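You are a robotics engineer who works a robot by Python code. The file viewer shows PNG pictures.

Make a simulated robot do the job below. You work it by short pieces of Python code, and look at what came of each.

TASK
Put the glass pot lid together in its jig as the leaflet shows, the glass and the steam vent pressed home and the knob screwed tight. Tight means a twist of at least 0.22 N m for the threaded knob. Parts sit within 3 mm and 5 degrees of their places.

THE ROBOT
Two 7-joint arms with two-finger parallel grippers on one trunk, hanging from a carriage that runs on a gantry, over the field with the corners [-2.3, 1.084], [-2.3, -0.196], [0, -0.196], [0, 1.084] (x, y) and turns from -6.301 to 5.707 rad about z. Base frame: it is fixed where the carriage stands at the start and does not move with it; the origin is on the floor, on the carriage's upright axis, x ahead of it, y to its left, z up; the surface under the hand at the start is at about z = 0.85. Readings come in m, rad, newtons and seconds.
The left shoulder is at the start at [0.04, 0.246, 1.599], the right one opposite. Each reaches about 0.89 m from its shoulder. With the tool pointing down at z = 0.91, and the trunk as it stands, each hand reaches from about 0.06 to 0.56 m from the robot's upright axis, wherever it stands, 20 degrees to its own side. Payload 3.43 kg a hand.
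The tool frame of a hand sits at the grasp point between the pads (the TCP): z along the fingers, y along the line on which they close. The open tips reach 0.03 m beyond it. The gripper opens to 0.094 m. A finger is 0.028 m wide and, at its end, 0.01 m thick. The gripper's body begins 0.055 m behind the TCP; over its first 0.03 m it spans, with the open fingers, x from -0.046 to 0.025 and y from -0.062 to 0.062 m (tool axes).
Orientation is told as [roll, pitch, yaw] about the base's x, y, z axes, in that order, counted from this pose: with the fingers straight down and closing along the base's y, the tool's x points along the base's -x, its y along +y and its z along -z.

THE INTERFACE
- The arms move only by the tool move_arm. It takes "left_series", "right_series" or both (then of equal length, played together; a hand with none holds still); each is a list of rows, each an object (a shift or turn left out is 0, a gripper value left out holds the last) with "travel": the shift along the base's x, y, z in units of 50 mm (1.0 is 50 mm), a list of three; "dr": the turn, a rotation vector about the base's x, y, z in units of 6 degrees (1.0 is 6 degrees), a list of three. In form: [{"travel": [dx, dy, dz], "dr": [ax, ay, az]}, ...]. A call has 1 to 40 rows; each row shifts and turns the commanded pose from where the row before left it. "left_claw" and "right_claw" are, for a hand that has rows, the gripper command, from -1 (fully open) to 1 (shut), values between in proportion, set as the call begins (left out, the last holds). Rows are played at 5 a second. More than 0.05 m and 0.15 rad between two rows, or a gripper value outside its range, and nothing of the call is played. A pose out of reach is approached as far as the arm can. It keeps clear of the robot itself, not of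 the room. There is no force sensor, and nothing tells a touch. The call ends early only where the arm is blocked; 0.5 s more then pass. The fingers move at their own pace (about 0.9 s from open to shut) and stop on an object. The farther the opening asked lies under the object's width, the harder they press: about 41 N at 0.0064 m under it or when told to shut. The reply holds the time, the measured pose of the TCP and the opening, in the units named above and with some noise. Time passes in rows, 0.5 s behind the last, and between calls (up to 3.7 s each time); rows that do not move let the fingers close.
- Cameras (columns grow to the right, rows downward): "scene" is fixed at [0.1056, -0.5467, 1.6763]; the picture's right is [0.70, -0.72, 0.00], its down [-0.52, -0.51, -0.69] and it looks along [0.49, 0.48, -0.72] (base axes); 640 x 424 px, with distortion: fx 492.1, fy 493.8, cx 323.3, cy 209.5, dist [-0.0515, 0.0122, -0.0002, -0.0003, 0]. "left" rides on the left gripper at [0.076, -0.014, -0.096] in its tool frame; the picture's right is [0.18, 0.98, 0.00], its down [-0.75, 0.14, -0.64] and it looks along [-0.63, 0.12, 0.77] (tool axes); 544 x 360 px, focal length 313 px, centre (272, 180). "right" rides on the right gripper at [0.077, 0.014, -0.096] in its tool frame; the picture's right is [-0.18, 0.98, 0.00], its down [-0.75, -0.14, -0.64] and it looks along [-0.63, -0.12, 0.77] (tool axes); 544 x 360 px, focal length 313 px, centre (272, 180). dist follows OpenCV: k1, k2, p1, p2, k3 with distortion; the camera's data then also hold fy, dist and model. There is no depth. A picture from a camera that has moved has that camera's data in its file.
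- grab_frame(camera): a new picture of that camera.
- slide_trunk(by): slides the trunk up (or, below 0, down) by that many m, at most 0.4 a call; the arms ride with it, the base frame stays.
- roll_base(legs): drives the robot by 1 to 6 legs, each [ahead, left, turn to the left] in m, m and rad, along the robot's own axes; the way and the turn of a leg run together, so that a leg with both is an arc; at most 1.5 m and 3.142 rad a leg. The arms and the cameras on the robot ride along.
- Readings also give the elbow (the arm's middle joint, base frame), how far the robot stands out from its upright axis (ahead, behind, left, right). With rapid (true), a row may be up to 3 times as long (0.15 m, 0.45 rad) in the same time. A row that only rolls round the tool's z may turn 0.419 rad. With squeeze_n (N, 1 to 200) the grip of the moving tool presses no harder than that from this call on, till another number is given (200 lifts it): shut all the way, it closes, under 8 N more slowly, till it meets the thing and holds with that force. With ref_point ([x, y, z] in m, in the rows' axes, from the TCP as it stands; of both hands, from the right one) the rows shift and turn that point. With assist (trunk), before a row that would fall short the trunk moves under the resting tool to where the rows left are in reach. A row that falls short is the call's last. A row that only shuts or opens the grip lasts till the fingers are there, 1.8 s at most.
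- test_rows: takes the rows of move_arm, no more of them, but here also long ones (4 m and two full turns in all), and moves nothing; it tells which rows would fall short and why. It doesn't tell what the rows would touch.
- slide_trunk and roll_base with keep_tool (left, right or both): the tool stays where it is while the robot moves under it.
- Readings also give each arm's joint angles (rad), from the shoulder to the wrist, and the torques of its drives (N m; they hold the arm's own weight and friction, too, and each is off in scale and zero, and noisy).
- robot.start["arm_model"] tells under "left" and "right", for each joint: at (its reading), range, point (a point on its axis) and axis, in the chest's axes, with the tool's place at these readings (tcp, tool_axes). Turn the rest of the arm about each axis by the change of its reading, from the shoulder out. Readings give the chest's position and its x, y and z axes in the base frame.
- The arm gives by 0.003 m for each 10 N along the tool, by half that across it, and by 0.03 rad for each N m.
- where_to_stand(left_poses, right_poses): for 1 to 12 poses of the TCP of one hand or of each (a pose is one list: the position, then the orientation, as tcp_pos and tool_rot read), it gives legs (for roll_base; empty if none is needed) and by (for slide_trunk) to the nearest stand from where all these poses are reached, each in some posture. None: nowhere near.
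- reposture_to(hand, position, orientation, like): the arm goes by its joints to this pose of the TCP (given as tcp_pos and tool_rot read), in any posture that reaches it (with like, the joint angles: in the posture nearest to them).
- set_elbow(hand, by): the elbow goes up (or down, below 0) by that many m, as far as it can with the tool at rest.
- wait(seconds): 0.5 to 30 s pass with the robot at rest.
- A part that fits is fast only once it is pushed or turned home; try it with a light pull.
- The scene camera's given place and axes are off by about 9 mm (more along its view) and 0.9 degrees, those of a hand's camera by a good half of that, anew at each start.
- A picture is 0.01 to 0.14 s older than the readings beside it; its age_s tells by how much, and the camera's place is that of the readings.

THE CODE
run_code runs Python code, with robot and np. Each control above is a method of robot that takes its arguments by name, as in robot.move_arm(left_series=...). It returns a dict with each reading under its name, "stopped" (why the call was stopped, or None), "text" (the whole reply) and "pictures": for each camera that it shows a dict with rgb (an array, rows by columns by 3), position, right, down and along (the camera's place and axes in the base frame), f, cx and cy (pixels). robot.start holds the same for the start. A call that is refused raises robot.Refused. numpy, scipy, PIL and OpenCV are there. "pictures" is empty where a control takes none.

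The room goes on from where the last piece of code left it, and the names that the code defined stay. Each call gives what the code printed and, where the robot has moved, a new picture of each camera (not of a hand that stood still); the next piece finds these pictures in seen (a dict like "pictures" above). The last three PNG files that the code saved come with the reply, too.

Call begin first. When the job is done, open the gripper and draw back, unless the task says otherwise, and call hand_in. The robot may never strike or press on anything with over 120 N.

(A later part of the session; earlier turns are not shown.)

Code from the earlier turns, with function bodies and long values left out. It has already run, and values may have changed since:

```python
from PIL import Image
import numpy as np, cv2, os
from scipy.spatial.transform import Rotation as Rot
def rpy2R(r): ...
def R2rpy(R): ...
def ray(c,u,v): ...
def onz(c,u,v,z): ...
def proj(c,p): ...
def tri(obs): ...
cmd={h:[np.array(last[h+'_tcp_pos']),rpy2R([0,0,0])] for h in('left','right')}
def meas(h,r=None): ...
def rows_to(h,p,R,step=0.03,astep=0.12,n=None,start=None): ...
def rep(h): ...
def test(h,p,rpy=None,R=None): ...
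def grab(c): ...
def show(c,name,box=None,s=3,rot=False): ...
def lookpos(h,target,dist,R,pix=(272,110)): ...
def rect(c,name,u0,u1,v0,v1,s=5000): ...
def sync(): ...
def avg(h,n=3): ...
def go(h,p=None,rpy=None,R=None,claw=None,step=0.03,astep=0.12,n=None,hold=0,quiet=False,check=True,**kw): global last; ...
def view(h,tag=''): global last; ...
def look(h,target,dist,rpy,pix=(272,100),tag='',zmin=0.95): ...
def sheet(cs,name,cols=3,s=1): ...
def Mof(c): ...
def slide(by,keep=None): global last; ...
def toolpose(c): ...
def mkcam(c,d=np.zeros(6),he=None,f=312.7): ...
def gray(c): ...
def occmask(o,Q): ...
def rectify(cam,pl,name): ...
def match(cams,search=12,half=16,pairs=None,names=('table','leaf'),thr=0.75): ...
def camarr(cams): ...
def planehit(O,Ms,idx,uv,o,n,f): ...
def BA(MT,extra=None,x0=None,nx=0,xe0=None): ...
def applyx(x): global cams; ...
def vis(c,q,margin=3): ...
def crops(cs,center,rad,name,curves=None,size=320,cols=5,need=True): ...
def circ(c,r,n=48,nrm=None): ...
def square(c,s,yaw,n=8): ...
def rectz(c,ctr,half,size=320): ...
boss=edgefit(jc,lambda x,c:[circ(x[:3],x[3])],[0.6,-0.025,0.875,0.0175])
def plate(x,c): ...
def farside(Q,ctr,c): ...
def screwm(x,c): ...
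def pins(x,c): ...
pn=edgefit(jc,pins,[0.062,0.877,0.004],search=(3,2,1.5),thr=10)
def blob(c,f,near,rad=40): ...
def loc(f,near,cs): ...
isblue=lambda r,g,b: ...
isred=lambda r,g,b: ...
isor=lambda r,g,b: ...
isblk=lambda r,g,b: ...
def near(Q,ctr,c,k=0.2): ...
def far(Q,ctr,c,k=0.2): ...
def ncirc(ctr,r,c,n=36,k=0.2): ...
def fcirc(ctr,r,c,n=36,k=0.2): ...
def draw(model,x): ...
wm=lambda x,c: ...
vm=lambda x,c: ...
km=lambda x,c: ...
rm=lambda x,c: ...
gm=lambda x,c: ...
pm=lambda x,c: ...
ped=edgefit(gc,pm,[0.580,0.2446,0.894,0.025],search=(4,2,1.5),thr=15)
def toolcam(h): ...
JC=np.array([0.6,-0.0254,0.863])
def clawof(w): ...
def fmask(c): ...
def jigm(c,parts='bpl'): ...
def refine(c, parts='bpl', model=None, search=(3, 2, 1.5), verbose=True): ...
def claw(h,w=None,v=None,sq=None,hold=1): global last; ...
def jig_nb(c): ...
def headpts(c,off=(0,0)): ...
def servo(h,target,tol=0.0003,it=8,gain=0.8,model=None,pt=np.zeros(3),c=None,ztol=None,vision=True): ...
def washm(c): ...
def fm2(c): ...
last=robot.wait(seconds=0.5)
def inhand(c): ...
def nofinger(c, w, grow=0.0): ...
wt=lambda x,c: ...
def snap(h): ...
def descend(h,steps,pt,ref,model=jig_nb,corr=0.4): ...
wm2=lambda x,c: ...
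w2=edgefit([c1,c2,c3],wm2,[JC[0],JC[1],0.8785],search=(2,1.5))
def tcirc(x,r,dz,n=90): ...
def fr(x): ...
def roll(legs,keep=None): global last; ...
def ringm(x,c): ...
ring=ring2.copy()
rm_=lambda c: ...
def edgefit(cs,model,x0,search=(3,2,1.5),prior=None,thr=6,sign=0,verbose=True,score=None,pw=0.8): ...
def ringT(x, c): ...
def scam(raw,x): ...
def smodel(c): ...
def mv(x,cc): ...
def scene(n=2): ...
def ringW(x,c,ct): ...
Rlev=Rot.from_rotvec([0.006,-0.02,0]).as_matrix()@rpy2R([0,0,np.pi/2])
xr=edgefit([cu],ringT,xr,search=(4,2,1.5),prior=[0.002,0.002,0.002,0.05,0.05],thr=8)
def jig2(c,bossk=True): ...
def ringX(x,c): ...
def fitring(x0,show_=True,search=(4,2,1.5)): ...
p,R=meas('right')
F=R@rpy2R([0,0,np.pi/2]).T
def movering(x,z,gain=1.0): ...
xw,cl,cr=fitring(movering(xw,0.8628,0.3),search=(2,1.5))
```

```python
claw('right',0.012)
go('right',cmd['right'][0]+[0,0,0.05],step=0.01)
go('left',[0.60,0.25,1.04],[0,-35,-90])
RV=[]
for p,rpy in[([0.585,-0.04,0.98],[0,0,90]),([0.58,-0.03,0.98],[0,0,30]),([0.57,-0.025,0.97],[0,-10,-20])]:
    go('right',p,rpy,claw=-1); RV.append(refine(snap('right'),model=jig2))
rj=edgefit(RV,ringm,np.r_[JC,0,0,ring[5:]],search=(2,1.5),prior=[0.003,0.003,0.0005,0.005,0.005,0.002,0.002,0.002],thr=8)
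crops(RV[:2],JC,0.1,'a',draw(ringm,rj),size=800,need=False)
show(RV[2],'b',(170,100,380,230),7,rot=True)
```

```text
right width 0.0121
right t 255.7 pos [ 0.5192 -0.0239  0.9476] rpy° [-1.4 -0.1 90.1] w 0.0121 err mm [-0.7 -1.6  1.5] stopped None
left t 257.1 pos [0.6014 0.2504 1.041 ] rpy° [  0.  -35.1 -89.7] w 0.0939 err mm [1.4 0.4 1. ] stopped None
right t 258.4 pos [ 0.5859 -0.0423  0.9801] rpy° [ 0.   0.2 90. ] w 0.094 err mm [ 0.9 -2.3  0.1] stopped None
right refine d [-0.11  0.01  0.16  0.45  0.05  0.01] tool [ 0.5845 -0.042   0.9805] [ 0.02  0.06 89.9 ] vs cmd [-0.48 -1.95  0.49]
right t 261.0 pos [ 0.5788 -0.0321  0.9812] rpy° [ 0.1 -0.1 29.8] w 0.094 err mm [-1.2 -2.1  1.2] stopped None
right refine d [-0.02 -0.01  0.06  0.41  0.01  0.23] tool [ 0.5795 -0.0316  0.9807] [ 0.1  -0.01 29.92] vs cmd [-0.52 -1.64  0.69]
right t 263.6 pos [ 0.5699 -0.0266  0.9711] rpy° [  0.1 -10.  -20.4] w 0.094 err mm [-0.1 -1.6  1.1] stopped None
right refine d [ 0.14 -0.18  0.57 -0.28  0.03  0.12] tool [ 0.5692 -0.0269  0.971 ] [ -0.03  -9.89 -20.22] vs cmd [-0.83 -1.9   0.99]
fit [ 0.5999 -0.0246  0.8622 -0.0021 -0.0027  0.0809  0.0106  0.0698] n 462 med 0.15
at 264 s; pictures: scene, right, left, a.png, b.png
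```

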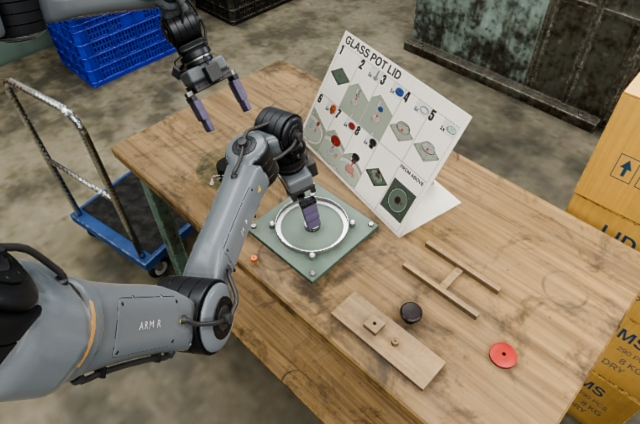

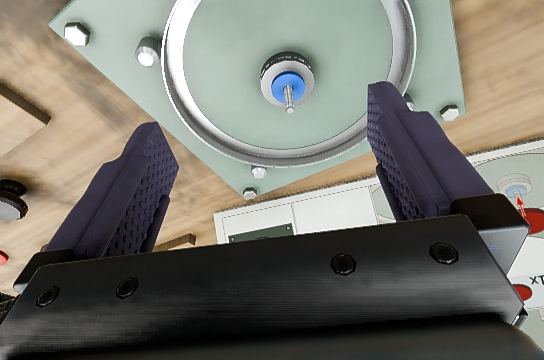

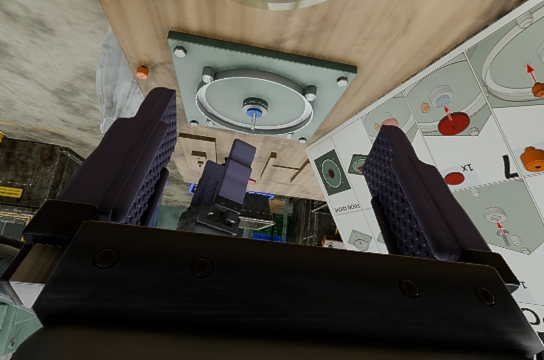

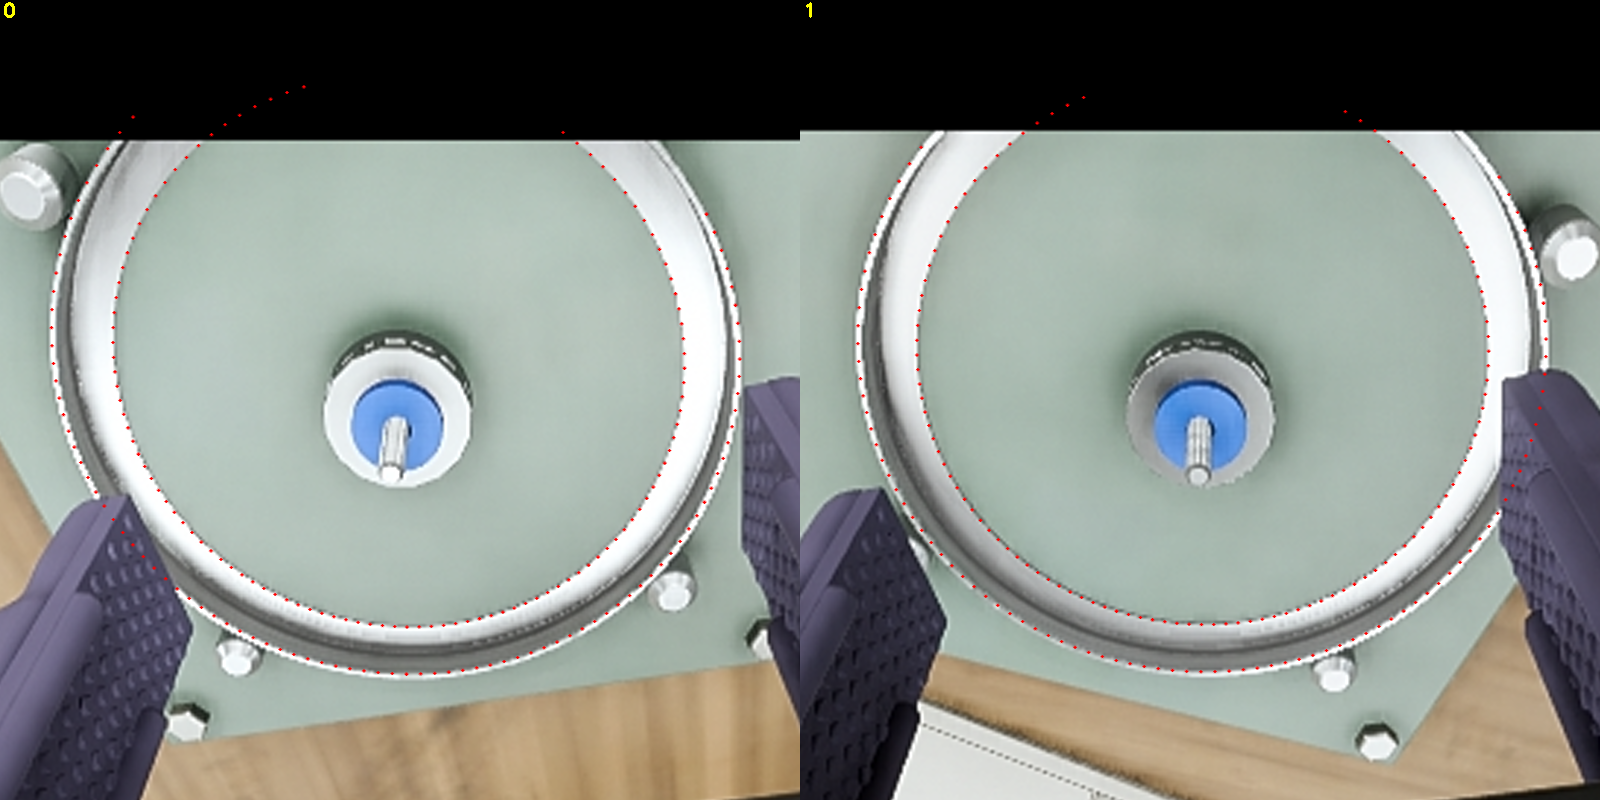

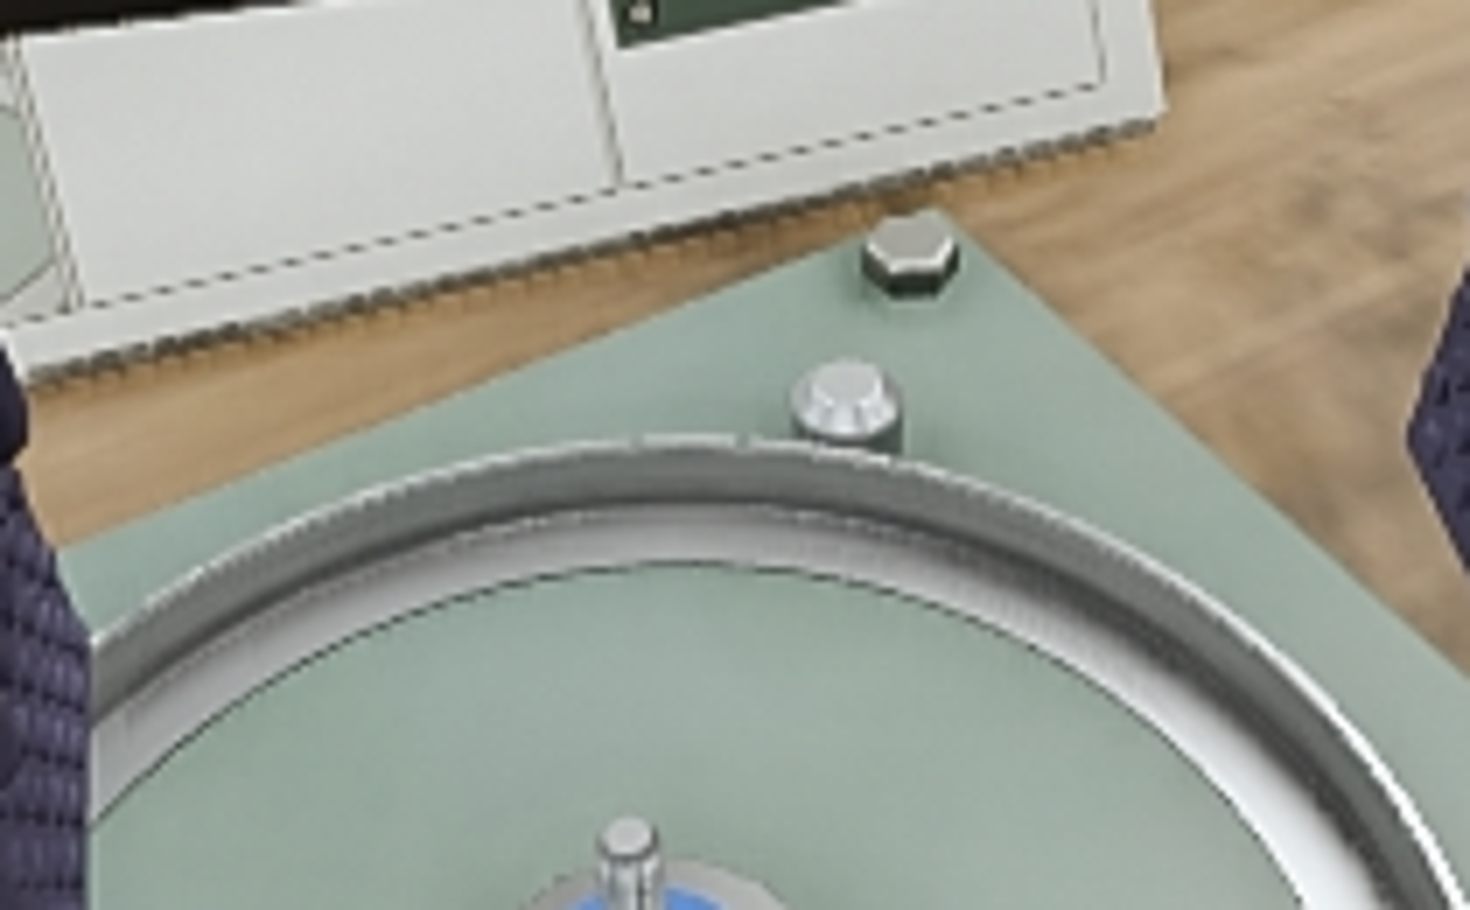

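```python
go('right',[0.58,0.0,0.985],[0,-10,90])
go('left',[0.58,0.25,1.0],[0,-10,-90])
roll([[0,0.097,0]])
slide(-0.035)
TH=10; WO=0.066; MO=0.0035
GC=np.array([0.5802,0.2443,0.881]); GR=0.0776
SG={'left':1,'right':-1}
def gpose(h,ctr,gap=0.0):
    R=rpy2R(np.radians([0,-TH,-90*SG[h]])); yc=np.sqrt(GR**2-(WO/2)**2)
    cp=np.array(ctr)+[0,SG[h]*(yc+gap),0]
    return cp-R@np.array([-0.014,0,0.03-MO]),R
def rows2(tl,tr,step=0.01,astep=0.05,n=None,st=None):
    st=st or cmd
    if n is None: n=max(len(rows_to('left',*tl,step,astep,start=st['left'])),len(rows_to('right',*tr,step,astep,start=st['right'])))
    return rows_to('left',*tl,n=n,start=st['left']),rows_to('right',*tr,n=n,start=st['right'])
path=[GC+[0,0,0.05],GC,GC+[0,0,0.04],np.r_[JC[:2],0.921],np.r_[JC[:2],0.878]]
st=dict(cmd); A=[];B=[]
for q in path:
    tl_,tr_=gpose('left',q),gpose('right',q); a,b_=rows2(tl_,tr_,0.03,0.1,st=st); A+=a;B+=b_; st={'left':tl_,'right':tr_}; print(tl_[0],tr_[0])
print(len(A),robot.test_rows(left_series=A,right_series=B)['text'])
```

```text
right t 268.5 pos [ 0.5771 -0.0026  0.9843] rpy° [-0.2 -9.8 90.1] w 0.094 err mm [-2.9 -2.6 -0.7] stopped None
left t 269.8 pos [0.5808 0.2486 1.0013] rpy° [  0.  -10.  -89.8] w 0.0939 err mm [ 0.8 -1.4  1.3] stopped None
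base [0.001, 0.099, 0.002] chest [-0.0013, 0.099, 1.398] None
left [0.5802 0.3472 1.0018] [ -0.  -10.1 -89.8]
right [0.5778 0.0946 0.9859] [ -0.2 -10.1  90. ]
chest [-0.0013, 0.0981, 1.3664] None
[0.5802 0.3329 0.9547] [0.5802 0.1557 0.9547]
[0.5802 0.3329 0.9047] [0.5802 0.1557 0.9047]
[0.5802 0.3329 0.9447] [0.5802 0.1557 0.9447]
[0.6    0.0632 0.9447] [ 0.6    -0.114   0.9447]
[0.6    0.0632 0.9017] [ 0.6    -0.114   0.9017]
19 every row is in reach
at 274 s; pictures: scene, right, left
```

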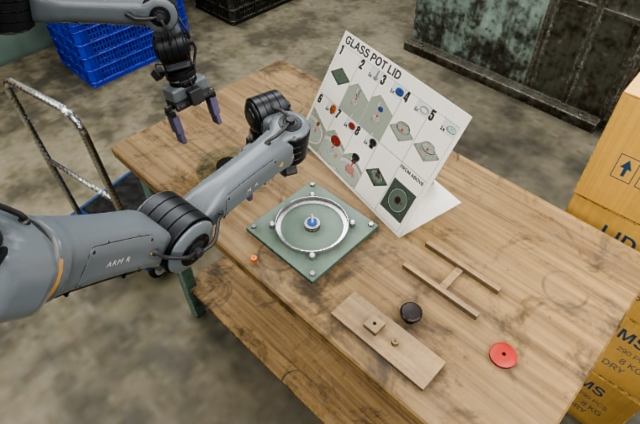

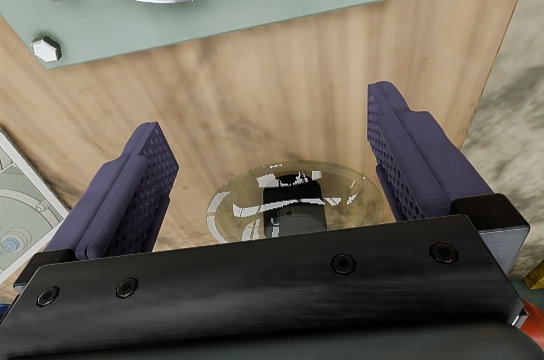

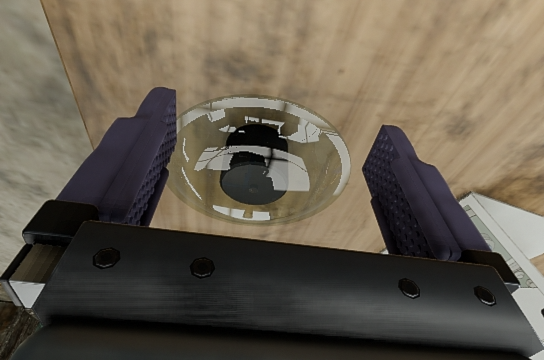

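```python
AM=robot.start['arm_model']
def jac(h,r=None):
    r=r or last; m=AM[h]; q=np.array(r[h+'_joint angles'])-m['at']; Rc=np.eye(3); t=np.zeros(3); ax=[];pt=[]
    for i in range(7):
        a=Rc@np.array(m['axis'][i]); p=Rc@np.array(m['point'][i])+t; ax.append(a); pt.append(p)
        Ri=Rot.from_rotvec(a*q[i]).as_matrix(); Rc=Ri@Rc; t=Ri@(t-p)+p
    tcp=Rc@np.array(m['tcp'])+t; C=np.array(r['chest axes']).T
    Jv=np.array([C@np.cross(a,tcp-p) for a,p in zip(ax,pt)]).T; Jw=np.array([C@a for a in ax]).T
    return Jv,Jw,C@tcp+r['chest position']
def torq(n=5):
    global last
    T={h:[] for h in cmd}
    for i in range(n):
        last=robot.move_arm(right_series=[{'travel':[0,0,0]}])
        for h in cmd: T[h].append(last[h+'_joint torques'])
    return {h:np.mean(T[h],0) for h in cmd}
def force(h,dt,off=0.027):
    Jv,Jw,_=jac(h); r=meas(h)[1][:,2]*off; Jp=Jv+np.cross(Jw.T,r).T
    w=1/np.array([0.8,0.8,0.5,0.5,0.15,0.15,0.1]); return np.linalg.lstsq(Jp.T*w[:,None],dt*w,rcond=None)[0]
def go2(tl,tr,step=0.01,astep=0.05,n=None,quiet=False,**kw):
    global last
    a,b_=rows2(tl,tr,step,astep,n)
    while a:
        last=robot.move_arm(left_series=a[:40],right_series=b_[:40],**kw); a=a[40:]; b_=b_[40:]
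        if last['stopped'] or 'out of reach' in last['text']: raise RuntimeError(last['text'])
    cmd['left']=[np.array(tl[0]),tl[1]]; cmd['right']=[np.array(tr[0]),tr[1]]
    if not quiet: rep('left'); rep('right')
def err(h,c):
    return c['p']-cmd[h][0],Rot.from_matrix(c['R']@cmd[h][1].T).as_rotvec()
print([ (jac(h)[2]-meas(h)[0]).round(4) for h in cmd])
E={h:[] for h in cmd}
for dz,gap in[(0.05,0.012),(0.035,0.012),(0.02,0.008)]:
    q=GC+[0,0,dz]
    go2(gpose('left',q,gap),gpose('right',q,gap),step=0.015,quiet=True,left_claw=clawof(WO),right_claw=clawof(WO),squeeze_n=200)
    for h in cmd:
        c=snap(h); E[h].append(np.r_[err(h,c)]); print(h,(E[h][-1]*1000).round(1),c['raw']['w'])
for h in cmd:
    e=np.mean(E[h],0); cmd[h]=[cmd[h][0]+e[:3],Rot.from_rotvec(e[3:]).as_matrix()@cmd[h][1]]
go2(gpose('left',GC,0.008),gpose('right',GC,0.008),step=0.007)
GL={h:snap(h) for h in cmd}
for h in cmd: print(h,(np.r_[err(h,GL[h])]*1000).round(1))
gcurv=[circ(GC,GR,120),circ(GC+[0,0,0.004],GR,120)]
crops([GL['left']],GC+[0,0.06,0],0.07,'a',gcurv,size=1100,need=False); crops([GL['right']],GC-[0,0.06,0],0.07,'b',gcurv,size=1100,need=False)
```

```text
[array([-0.0012,  0.0009,  0.0023]), array([-0.0003,  0.0001,  0.0014])]
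left [-1.   1.2  0.8 -0.9 -1.5  2.9] 0.0659
right [ 0.4  0.1  0.8  1.9 -1.7 -2.1] 0.0658
left [-0.2  0.7  0.4 -1.8 -1.2  2.7] 0.0659
right [ 0.6  0.1  1.2  1.9 -2.9 -2.6] 0.0658
left [-1.1  1.3 -0.  -2.2 -1.3  3. ] 0.0659
right [ 1.5 -0.3  0.5  1.6 -2.5 -2.3] 0.0658
left t 280.3 pos [0.5797 0.3394 0.9045] rpy° [  0.1 -10.  -90. ] w 0.0659 err mm [-0.5 -1.5 -0.2] stopped None
right t 280.3 pos [0.5796 0.1481 0.9048] rpy° [ 0.3 -9.7 89.9] w 0.0658 err mm [-0.6  0.4  0.1] stopped None
left [ 0.3 -0.3 -0.2 -3.  -1.   3. ]
right [-0.3  0.7  0.5 -4.9  2.9 -2.1]
at 281 s; pictures: scene, right, left, a.png, b.png
```

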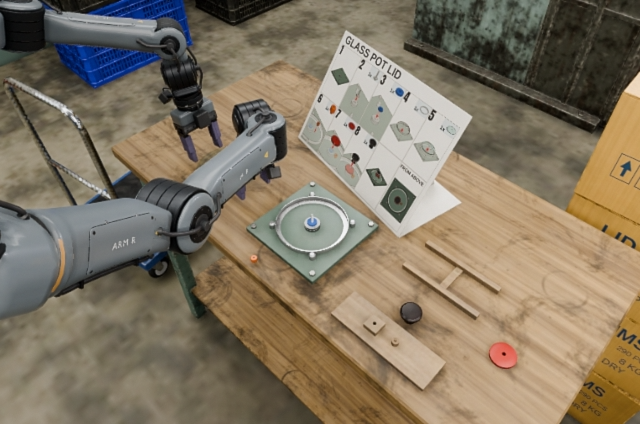

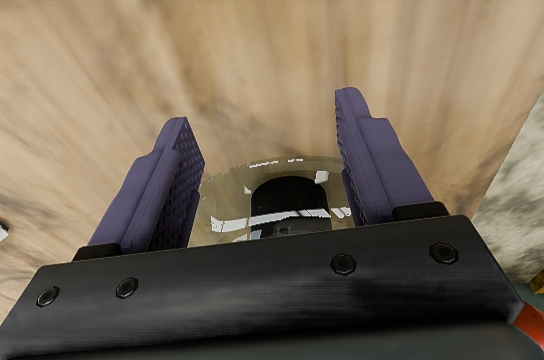

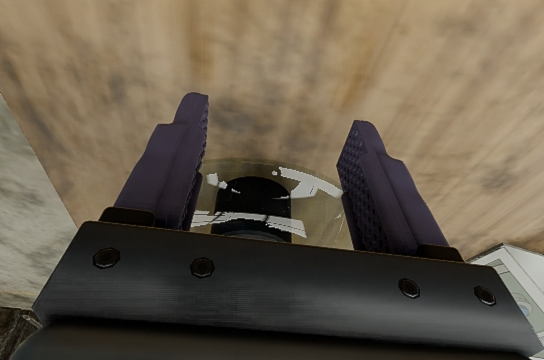

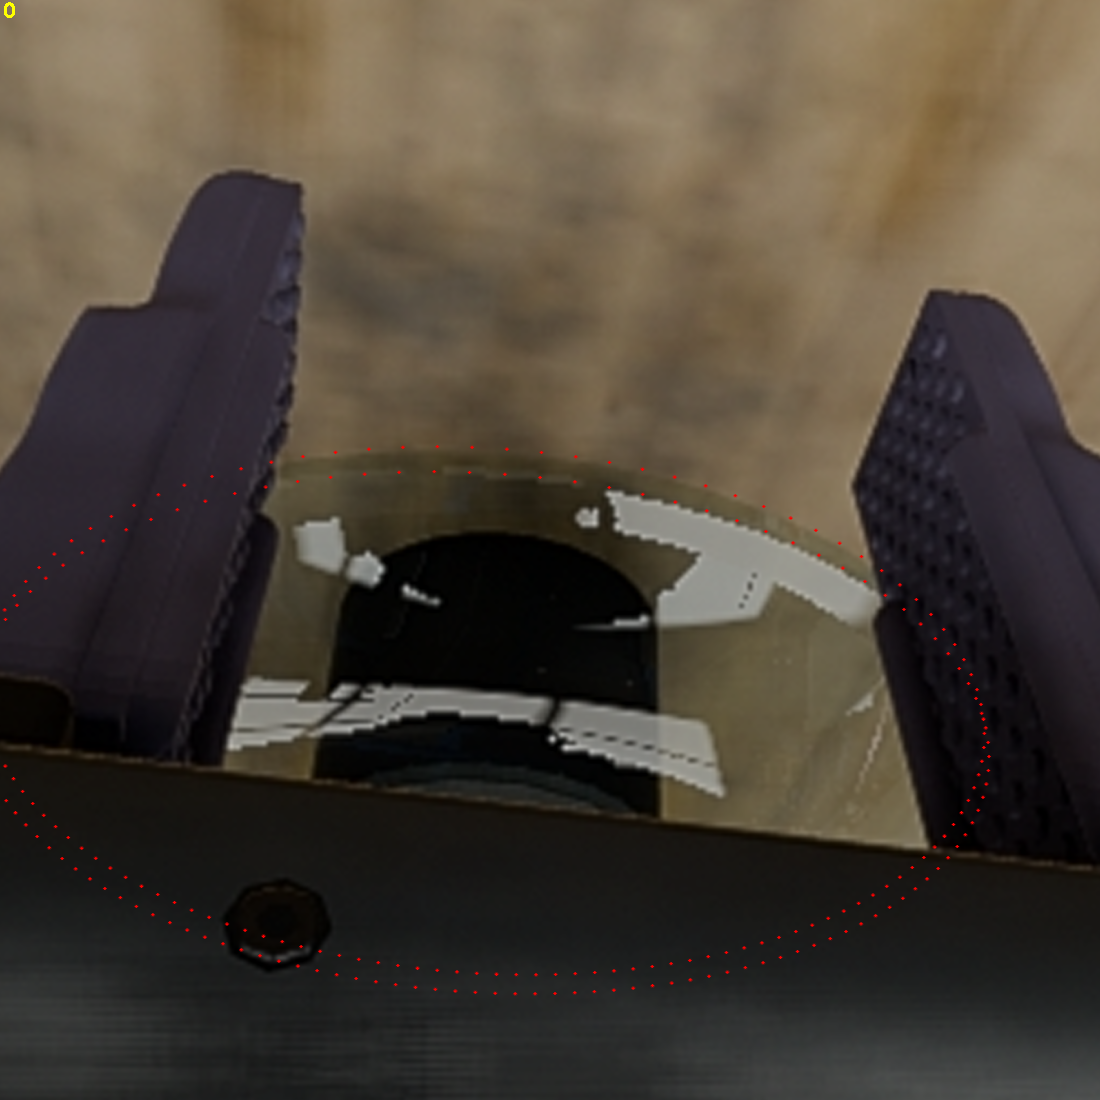

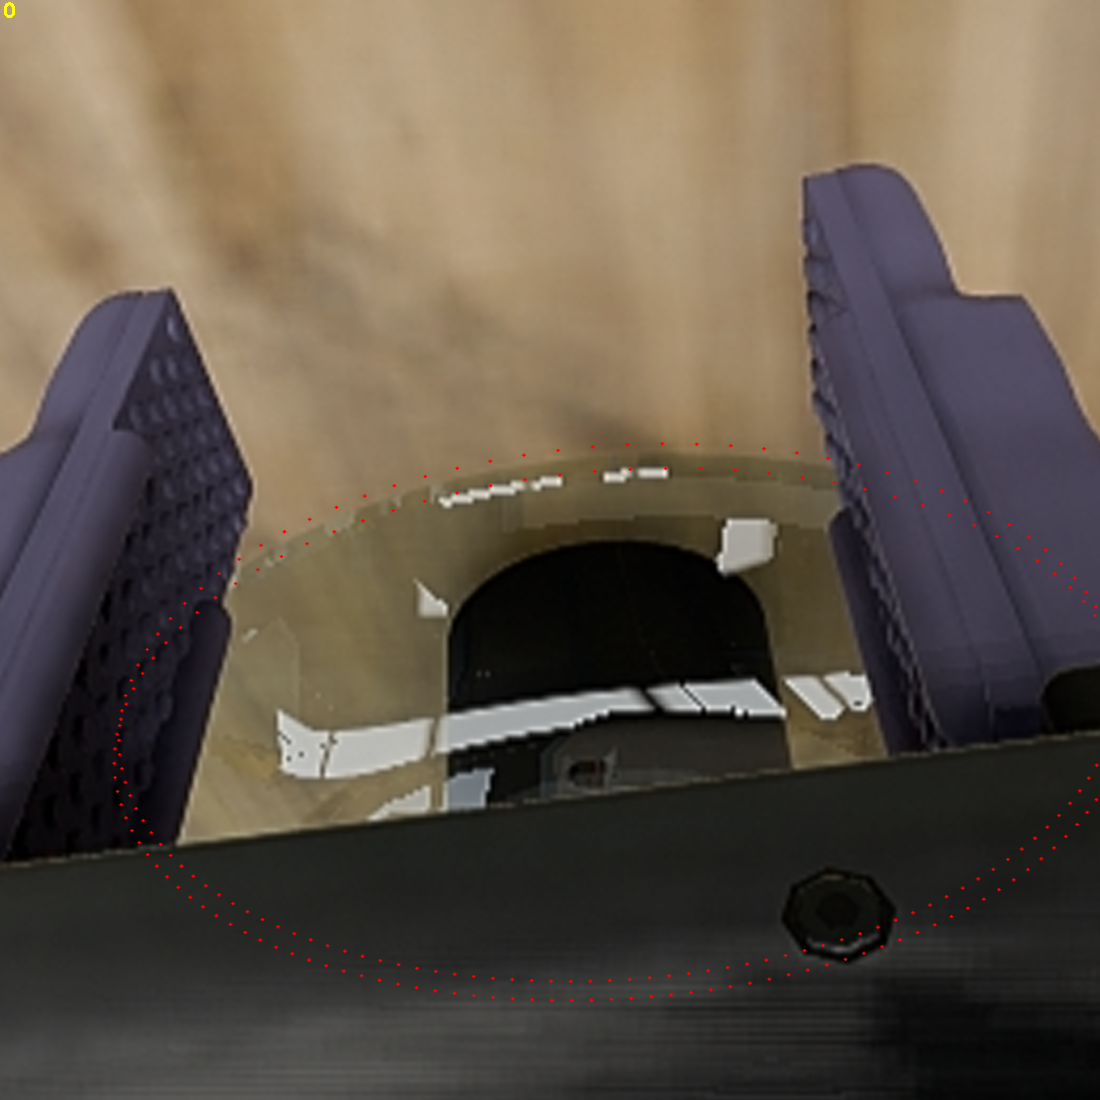

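```python
GC=np.array([0.5802,0.2443,0.882])
go2(gpose('left',GC,0.003),gpose('right',GC,0.003),step=0.002,quiet=True)
T0=torq(8)
def status(tag=''):
    T=torq(5); out={}
    for h in cmd:
        c=snap(h); out[h]=c; e=err(h,c)
        print(tag,h,'dev mm',(e[0]*1000).round(1),'rot',(e[1]*1000).round(0),'F',force(h,T[h]-T0[h]).round(1),'w',c['raw']['w'])
    return out
for gap in(0.001,0.0,-0.001,-0.002):
    go2(gpose('left',GC,gap),gpose('right',GC,gap),step=0.0005,quiet=True)
    GL=status(str(gap))
gcurv=[circ(GC,GR,120),circ(GC+[0,0,0.003],GR,120)]
crops([GL['left']],GC+[0,0.06,0],0.055,'a',gcurv,size=900,need=False); crops([GL['right']],GC-[0,0.06,0],0.055,'b',gcurv,size=900,need=False)
```

```text
0.001 left dev mm [-0.6 -0.8 -0.4] rot [-2. -1.  3.] F [ 0.  -0.1 -0.3] w 0.0659
0.001 right dev mm [-0.   0.2 -0.8] rot [-5.  4. -3.] F [ 0.2  0.  -0.2] w 0.0658
0.0 left dev mm [ 0.2  0.3 -0.7] rot [ 3.  1. -1.] F [ 0.2 -1.2 -0.2] w 0.0662
0.0 right dev mm [ 0.6  0.6 -0.8] rot [-6.  3. -2.] F [0.1 1.7 0.2] w 0.0658
-0.001 left dev mm [-0.1  1.  -0.6] rot [6. 2. 1.] F [-0.4 -3.  -0.4] w 0.0662
-0.001 right dev mm [ 0.3 -0.2 -1.1] rot [-9.  3. -1.] F [ 0.2  3.8 -0. ] w 0.0659
-0.002 left dev mm [ 0.4  2.7 -0.8] rot [ 7.  4. -1.] F [ 0.2 -3.9 -0.7] w 0.0662
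-0.002 right dev mm [ 0.4 -1.2 -0.9] rot [-12.   3.  -3.] F [-0.8  5.3  0.5] w 0.0659
at 297 s; pictures: scene, right, left, a.png, b.png
```

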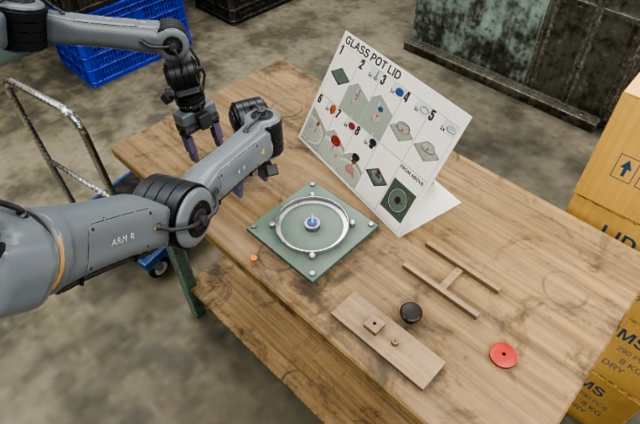

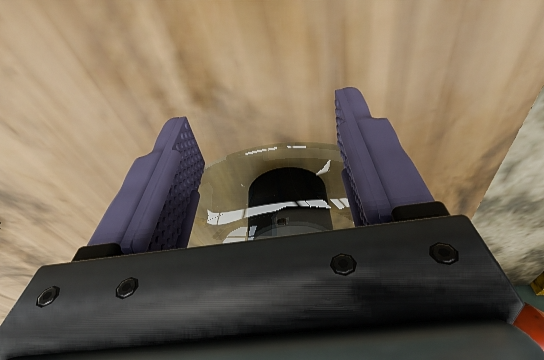

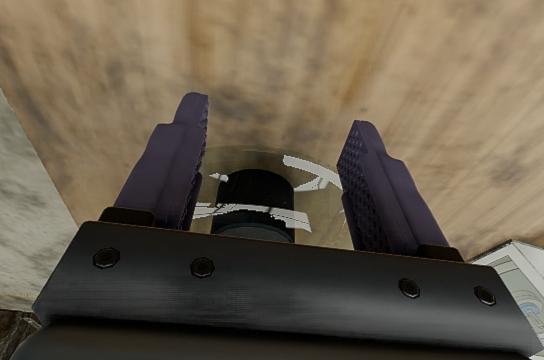

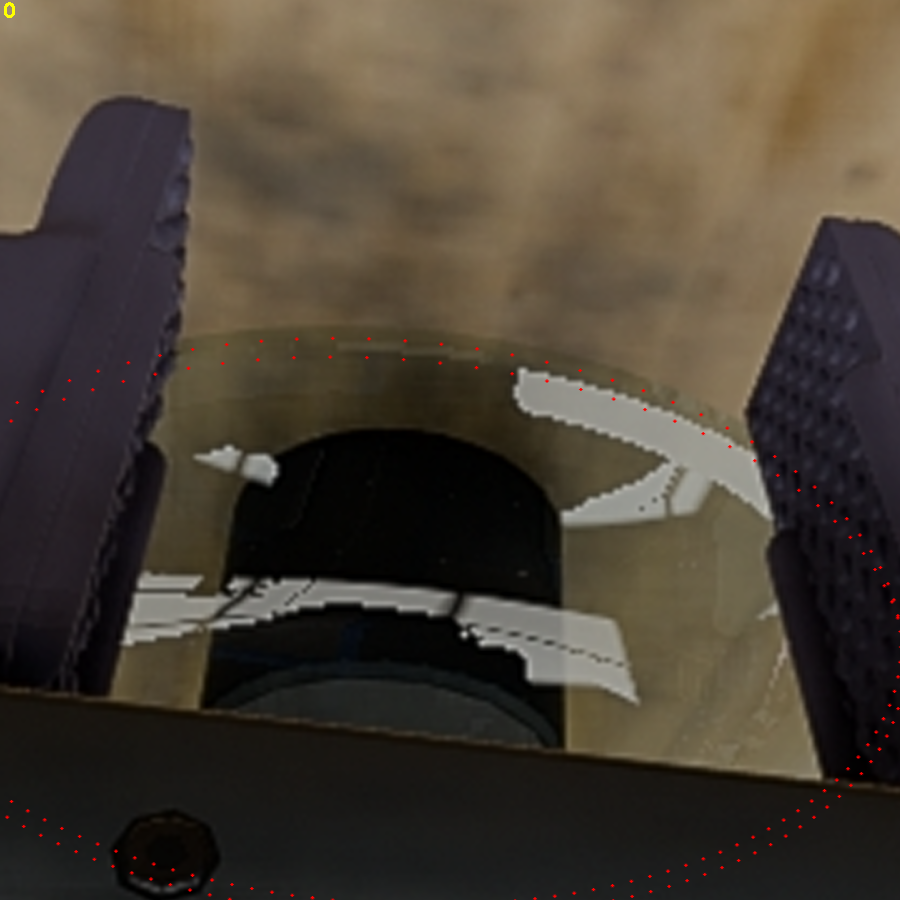

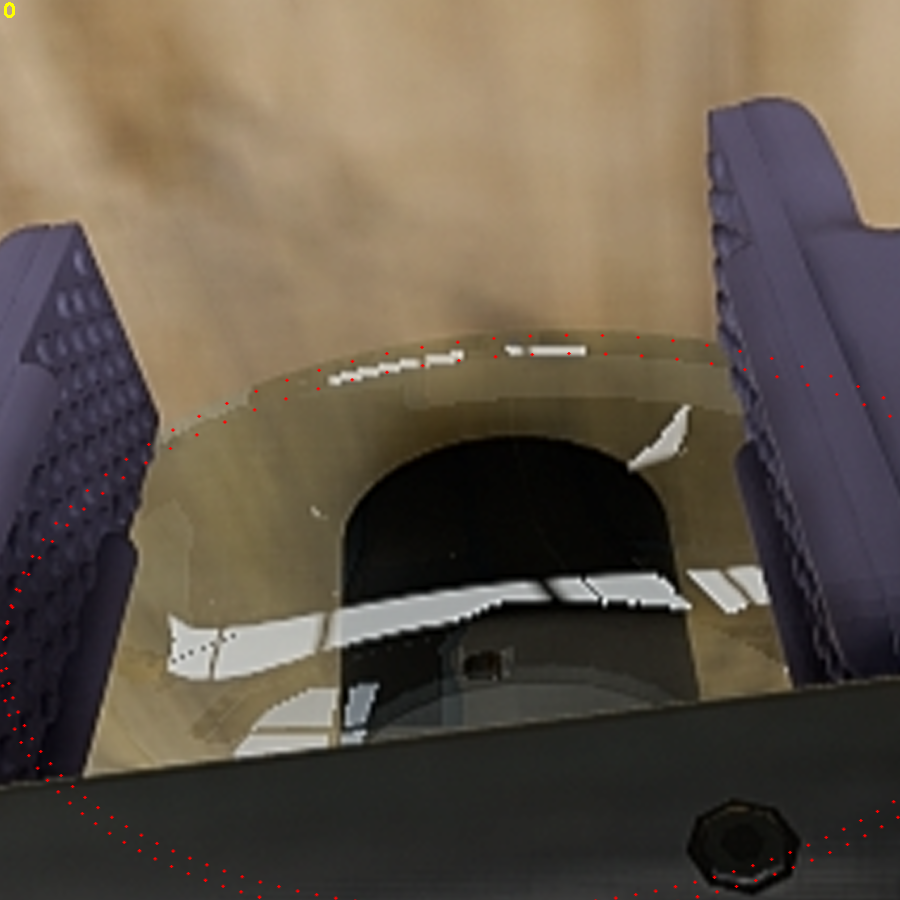

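```python
for gap in(-0.0035,-0.005):
    go2(gpose('left',GC,gap),gpose('right',GC,gap),step=0.0005,quiet=True)
    GL=status(str(gap))
GAP=-0.005
pcurv=[circ([ped[0],ped[1],0.851],ped[3],40),circ([ped[0],ped[1],0.893],ped[3],40)]
crops([GL['left']],GC+[0,0.06,0],0.055,'a',gcurv+pcurv,size=900,need=False); crops([GL['right']],GC-[0,0.06,0],0.055,'b',gcurv+pcurv,size=900,need=False)
```

```text
-0.0035 left dev mm [0.8 3.5 0. ] rot [12.  4. -1.] F [-0.8 -7.4 -0.7] w 0.0662
-0.0035 right dev mm [ 0.6 -2.9 -0.7] rot [-13.   4.  -1.] F [ 0.   8.6 -0.7] w 0.0659
-0.005 left dev mm [ 0.1  5.2 -0.2] rot [16.  4.  2.] F [-1.3 -9.7 -0.7] w 0.0662
-0.005 right dev mm [ 0.8 -4.1 -0.1] rot [-19.   5.  -0.] F [ 1.  12.  -1.7] w 0.0661
at 304 s; pictures: scene, a.png, b.png
```

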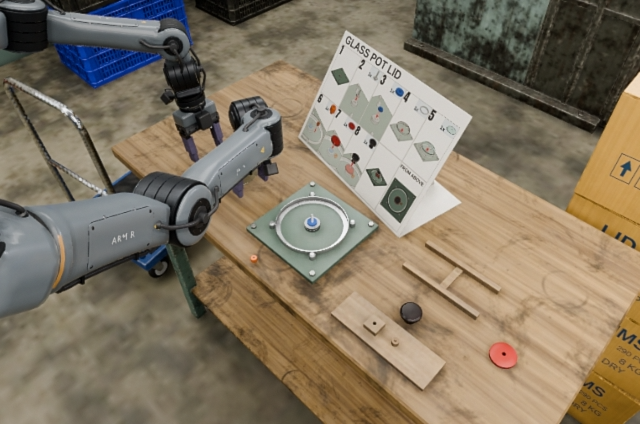

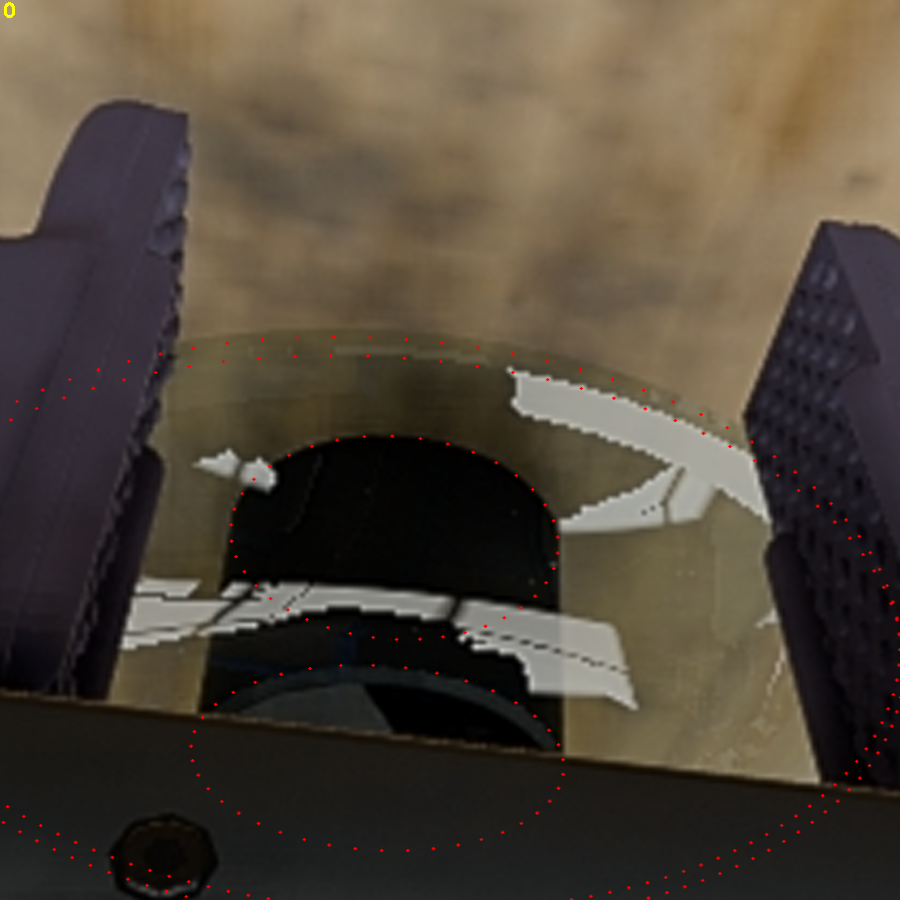

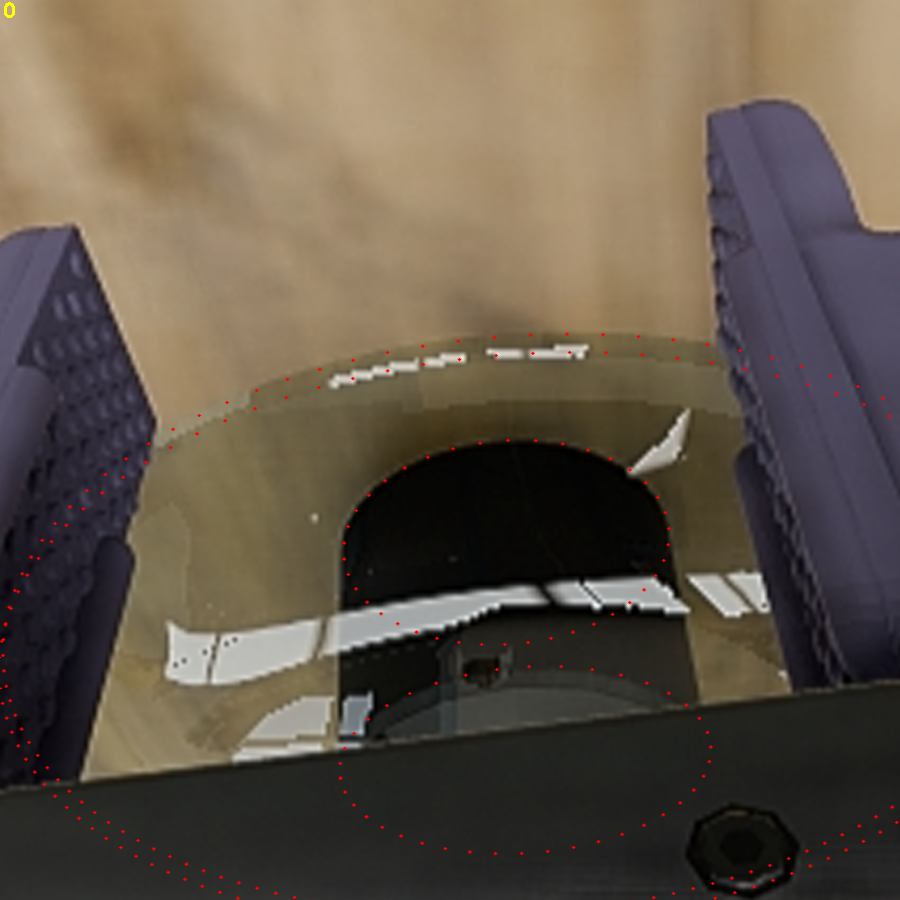

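```python
def glassm(x,c):
    Rr=Rot.from_rotvec([x[3],x[4],0]).as_matrix(); Q=circ([0,0,0],GR,360)@Rr.T+x[:3]
    return [(Q,near(Q,x[:3],c,0.75))]
def yellow(im): return (im[...,0]+im[...,1])*0.5-im[...,2]*1.2
def gin(h,c,x0=None):
    # glass edge offset seen by one hand: shift along base x and z with y fixed at the contact
    y=c['p']+c['R']@np.array([-0.014,0,0.03-MO]); ctr=y-[0,SG[h]*np.sqrt(GR**2-(WO/2)**2),0]
    m=lambda x,cc:glassm(np.r_[ctr+[x[0],0,x[1]],0,0],cc)
    x=edgefit([c],m,x0 if x0 is not None else [0,0],search=(2,1.5),thr=5,verbose=False,prior=[0.005,0.005]); c['gx']=x; c['gctr']=ctr+[x[0],0,x[1]]
    return x
def gcheck(G,name='a'):
    for h in G:
        x=gin(h,G[h]); print(h,'in hand dx,dz mm',(x*1000).round(2),'centre',G[h]['gctr'])
    ims=[]
    for h in G:
        c=G[h]; crops([c],c['gctr']+[0,SG[h]*0.06,0],0.055,'t',[glassm(np.r_[c['gctr'],0,0],c)[0][0][::4]],size=800,need=False); ims.append(np.array(Image.open('t.png')))
    os.remove('t.png'); Image.fromarray(np.hstack(ims)).save(name+'.png')
gcheck(GL)
Q=GC+[0,0,0.006]
go2(gpose('left',Q,GAP),gpose('right',Q,GAP),step=0.001,quiet=True)
G1=status('lift'); gcheck(G1)
```

```text
left in hand dx,dz mm [ 0.12 -0.38] centre [0.5804 0.2448 0.8812]
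right in hand dx,dz mm [-0.14 -0.52] centre [0.5807 0.2448 0.881 ]
lift left dev mm [-1.   5.7 -2.3] rot [19.  3.  1.] F [ -1.4 -10.1   1.4] w 0.0662
lift right dev mm [ 0.4 -3.5 -1. ] rot [-20.   6.  -2.] F [ 0.7 11.3  0.4] w 0.066
left in hand dx,dz mm [ 0.04 -0.39] centre [0.5792 0.2454 0.885 ]
right in hand dx,dz mm [-0.01 -0.47] centre [0.5805 0.2454 0.8862]
at 308 s; pictures: scene, right, left, a.png
```

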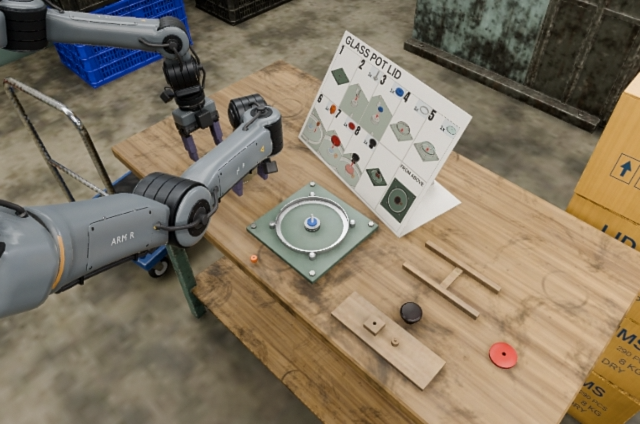

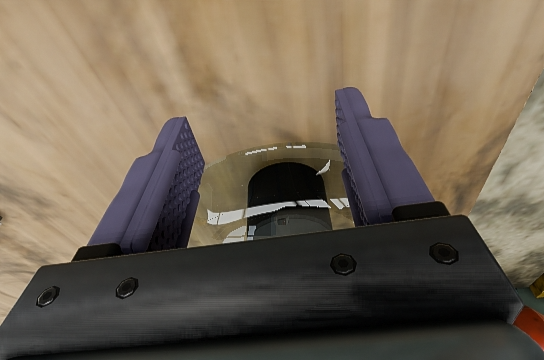

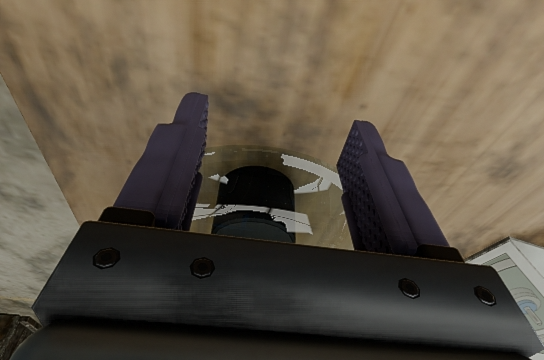

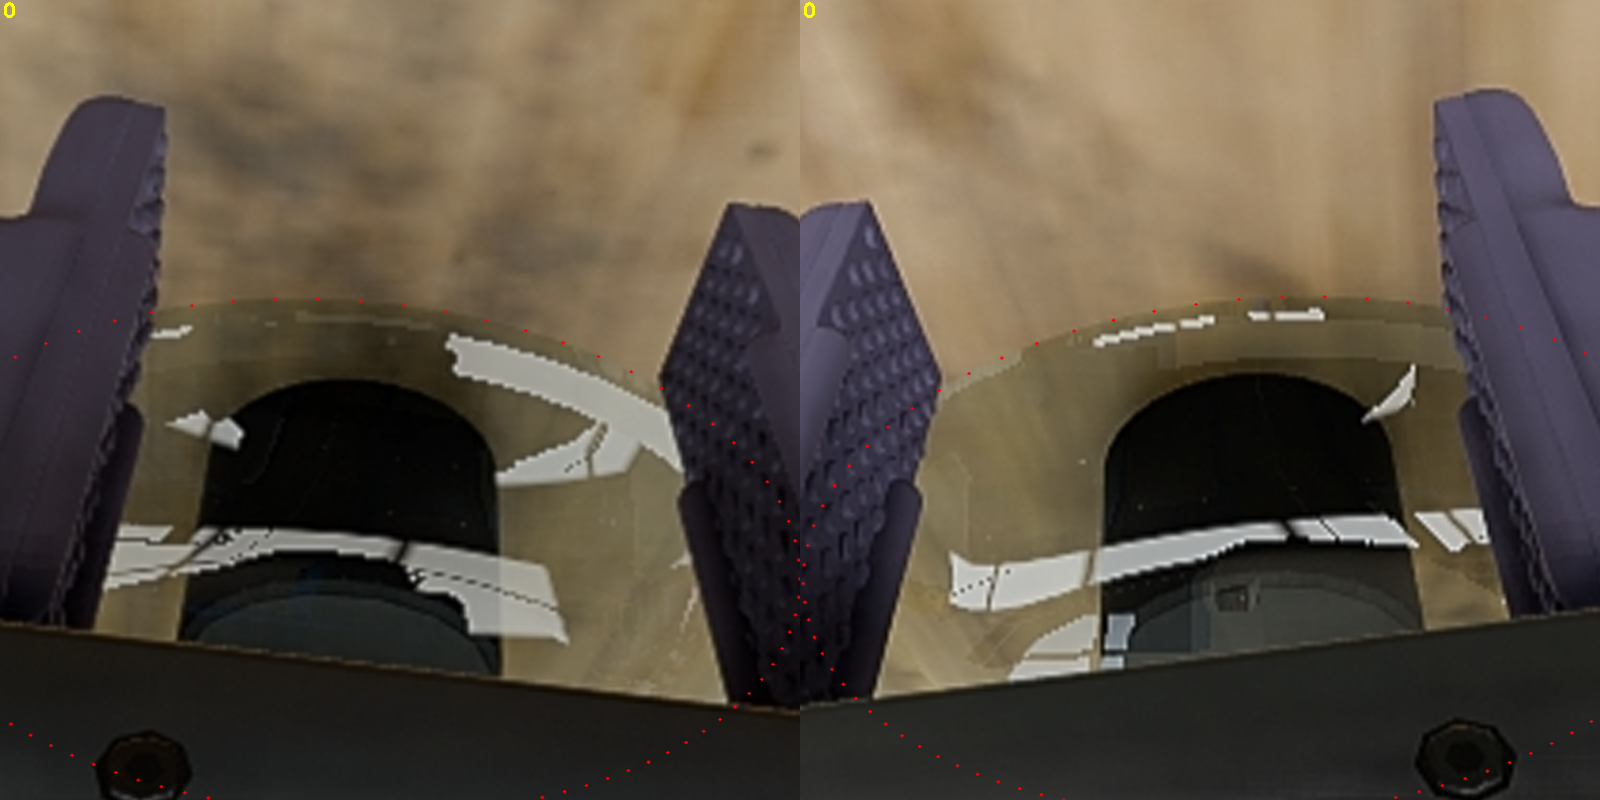

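```python
def carry(Qn,step=0.006):
    global Q
    go2(gpose('left',Qn,GAP),gpose('right',Qn,GAP),step=step,quiet=True); Q=np.array(Qn)
def hold(name='a'):
    G={h:snap(h) for h in cmd}
    for h in cmd: e=err(h,G[h]); print(h,'dev mm',(e[0]*1000).round(1),'rot',(e[1]*1000).round(0))
    gcheck(G,name); print('chest',last['chest position']); return G
carry([GC[0],GC[1],0.918],0.004)
G1=hold()
carry([0.587,0.155,0.918])
G1=hold()
```

```text
left dev mm [-0.5  5.8 -0.6] rot [18.  3.  1.]
right dev mm [ 0.  -3.3 -1.9] rot [-20.   5.  -0.]
left in hand dx,dz mm [ 0.1 -0.4] centre [0.5798 0.2455 0.9166]
right in hand dx,dz mm [-0.27 -0.58] centre [0.5798 0.2455 0.9151]
chest [-0.0014, 0.0981, 1.3664]
left dev mm [ 0.5  4.9 -1.1] rot [17.  3.  3.]
right dev mm [ 1.2 -4.2 -0.1] rot [-20.   6.   1.]
left in hand dx,dz mm [-0.   -0.43] centre [0.5875 0.1553 0.9162]
right in hand dx,dz mm [-0.19 -0.53] centre [0.5878 0.1554 0.9171]
chest [-0.0014, 0.0981, 1.3664]
at 315 s; pictures: scene, right, left, a.png
```

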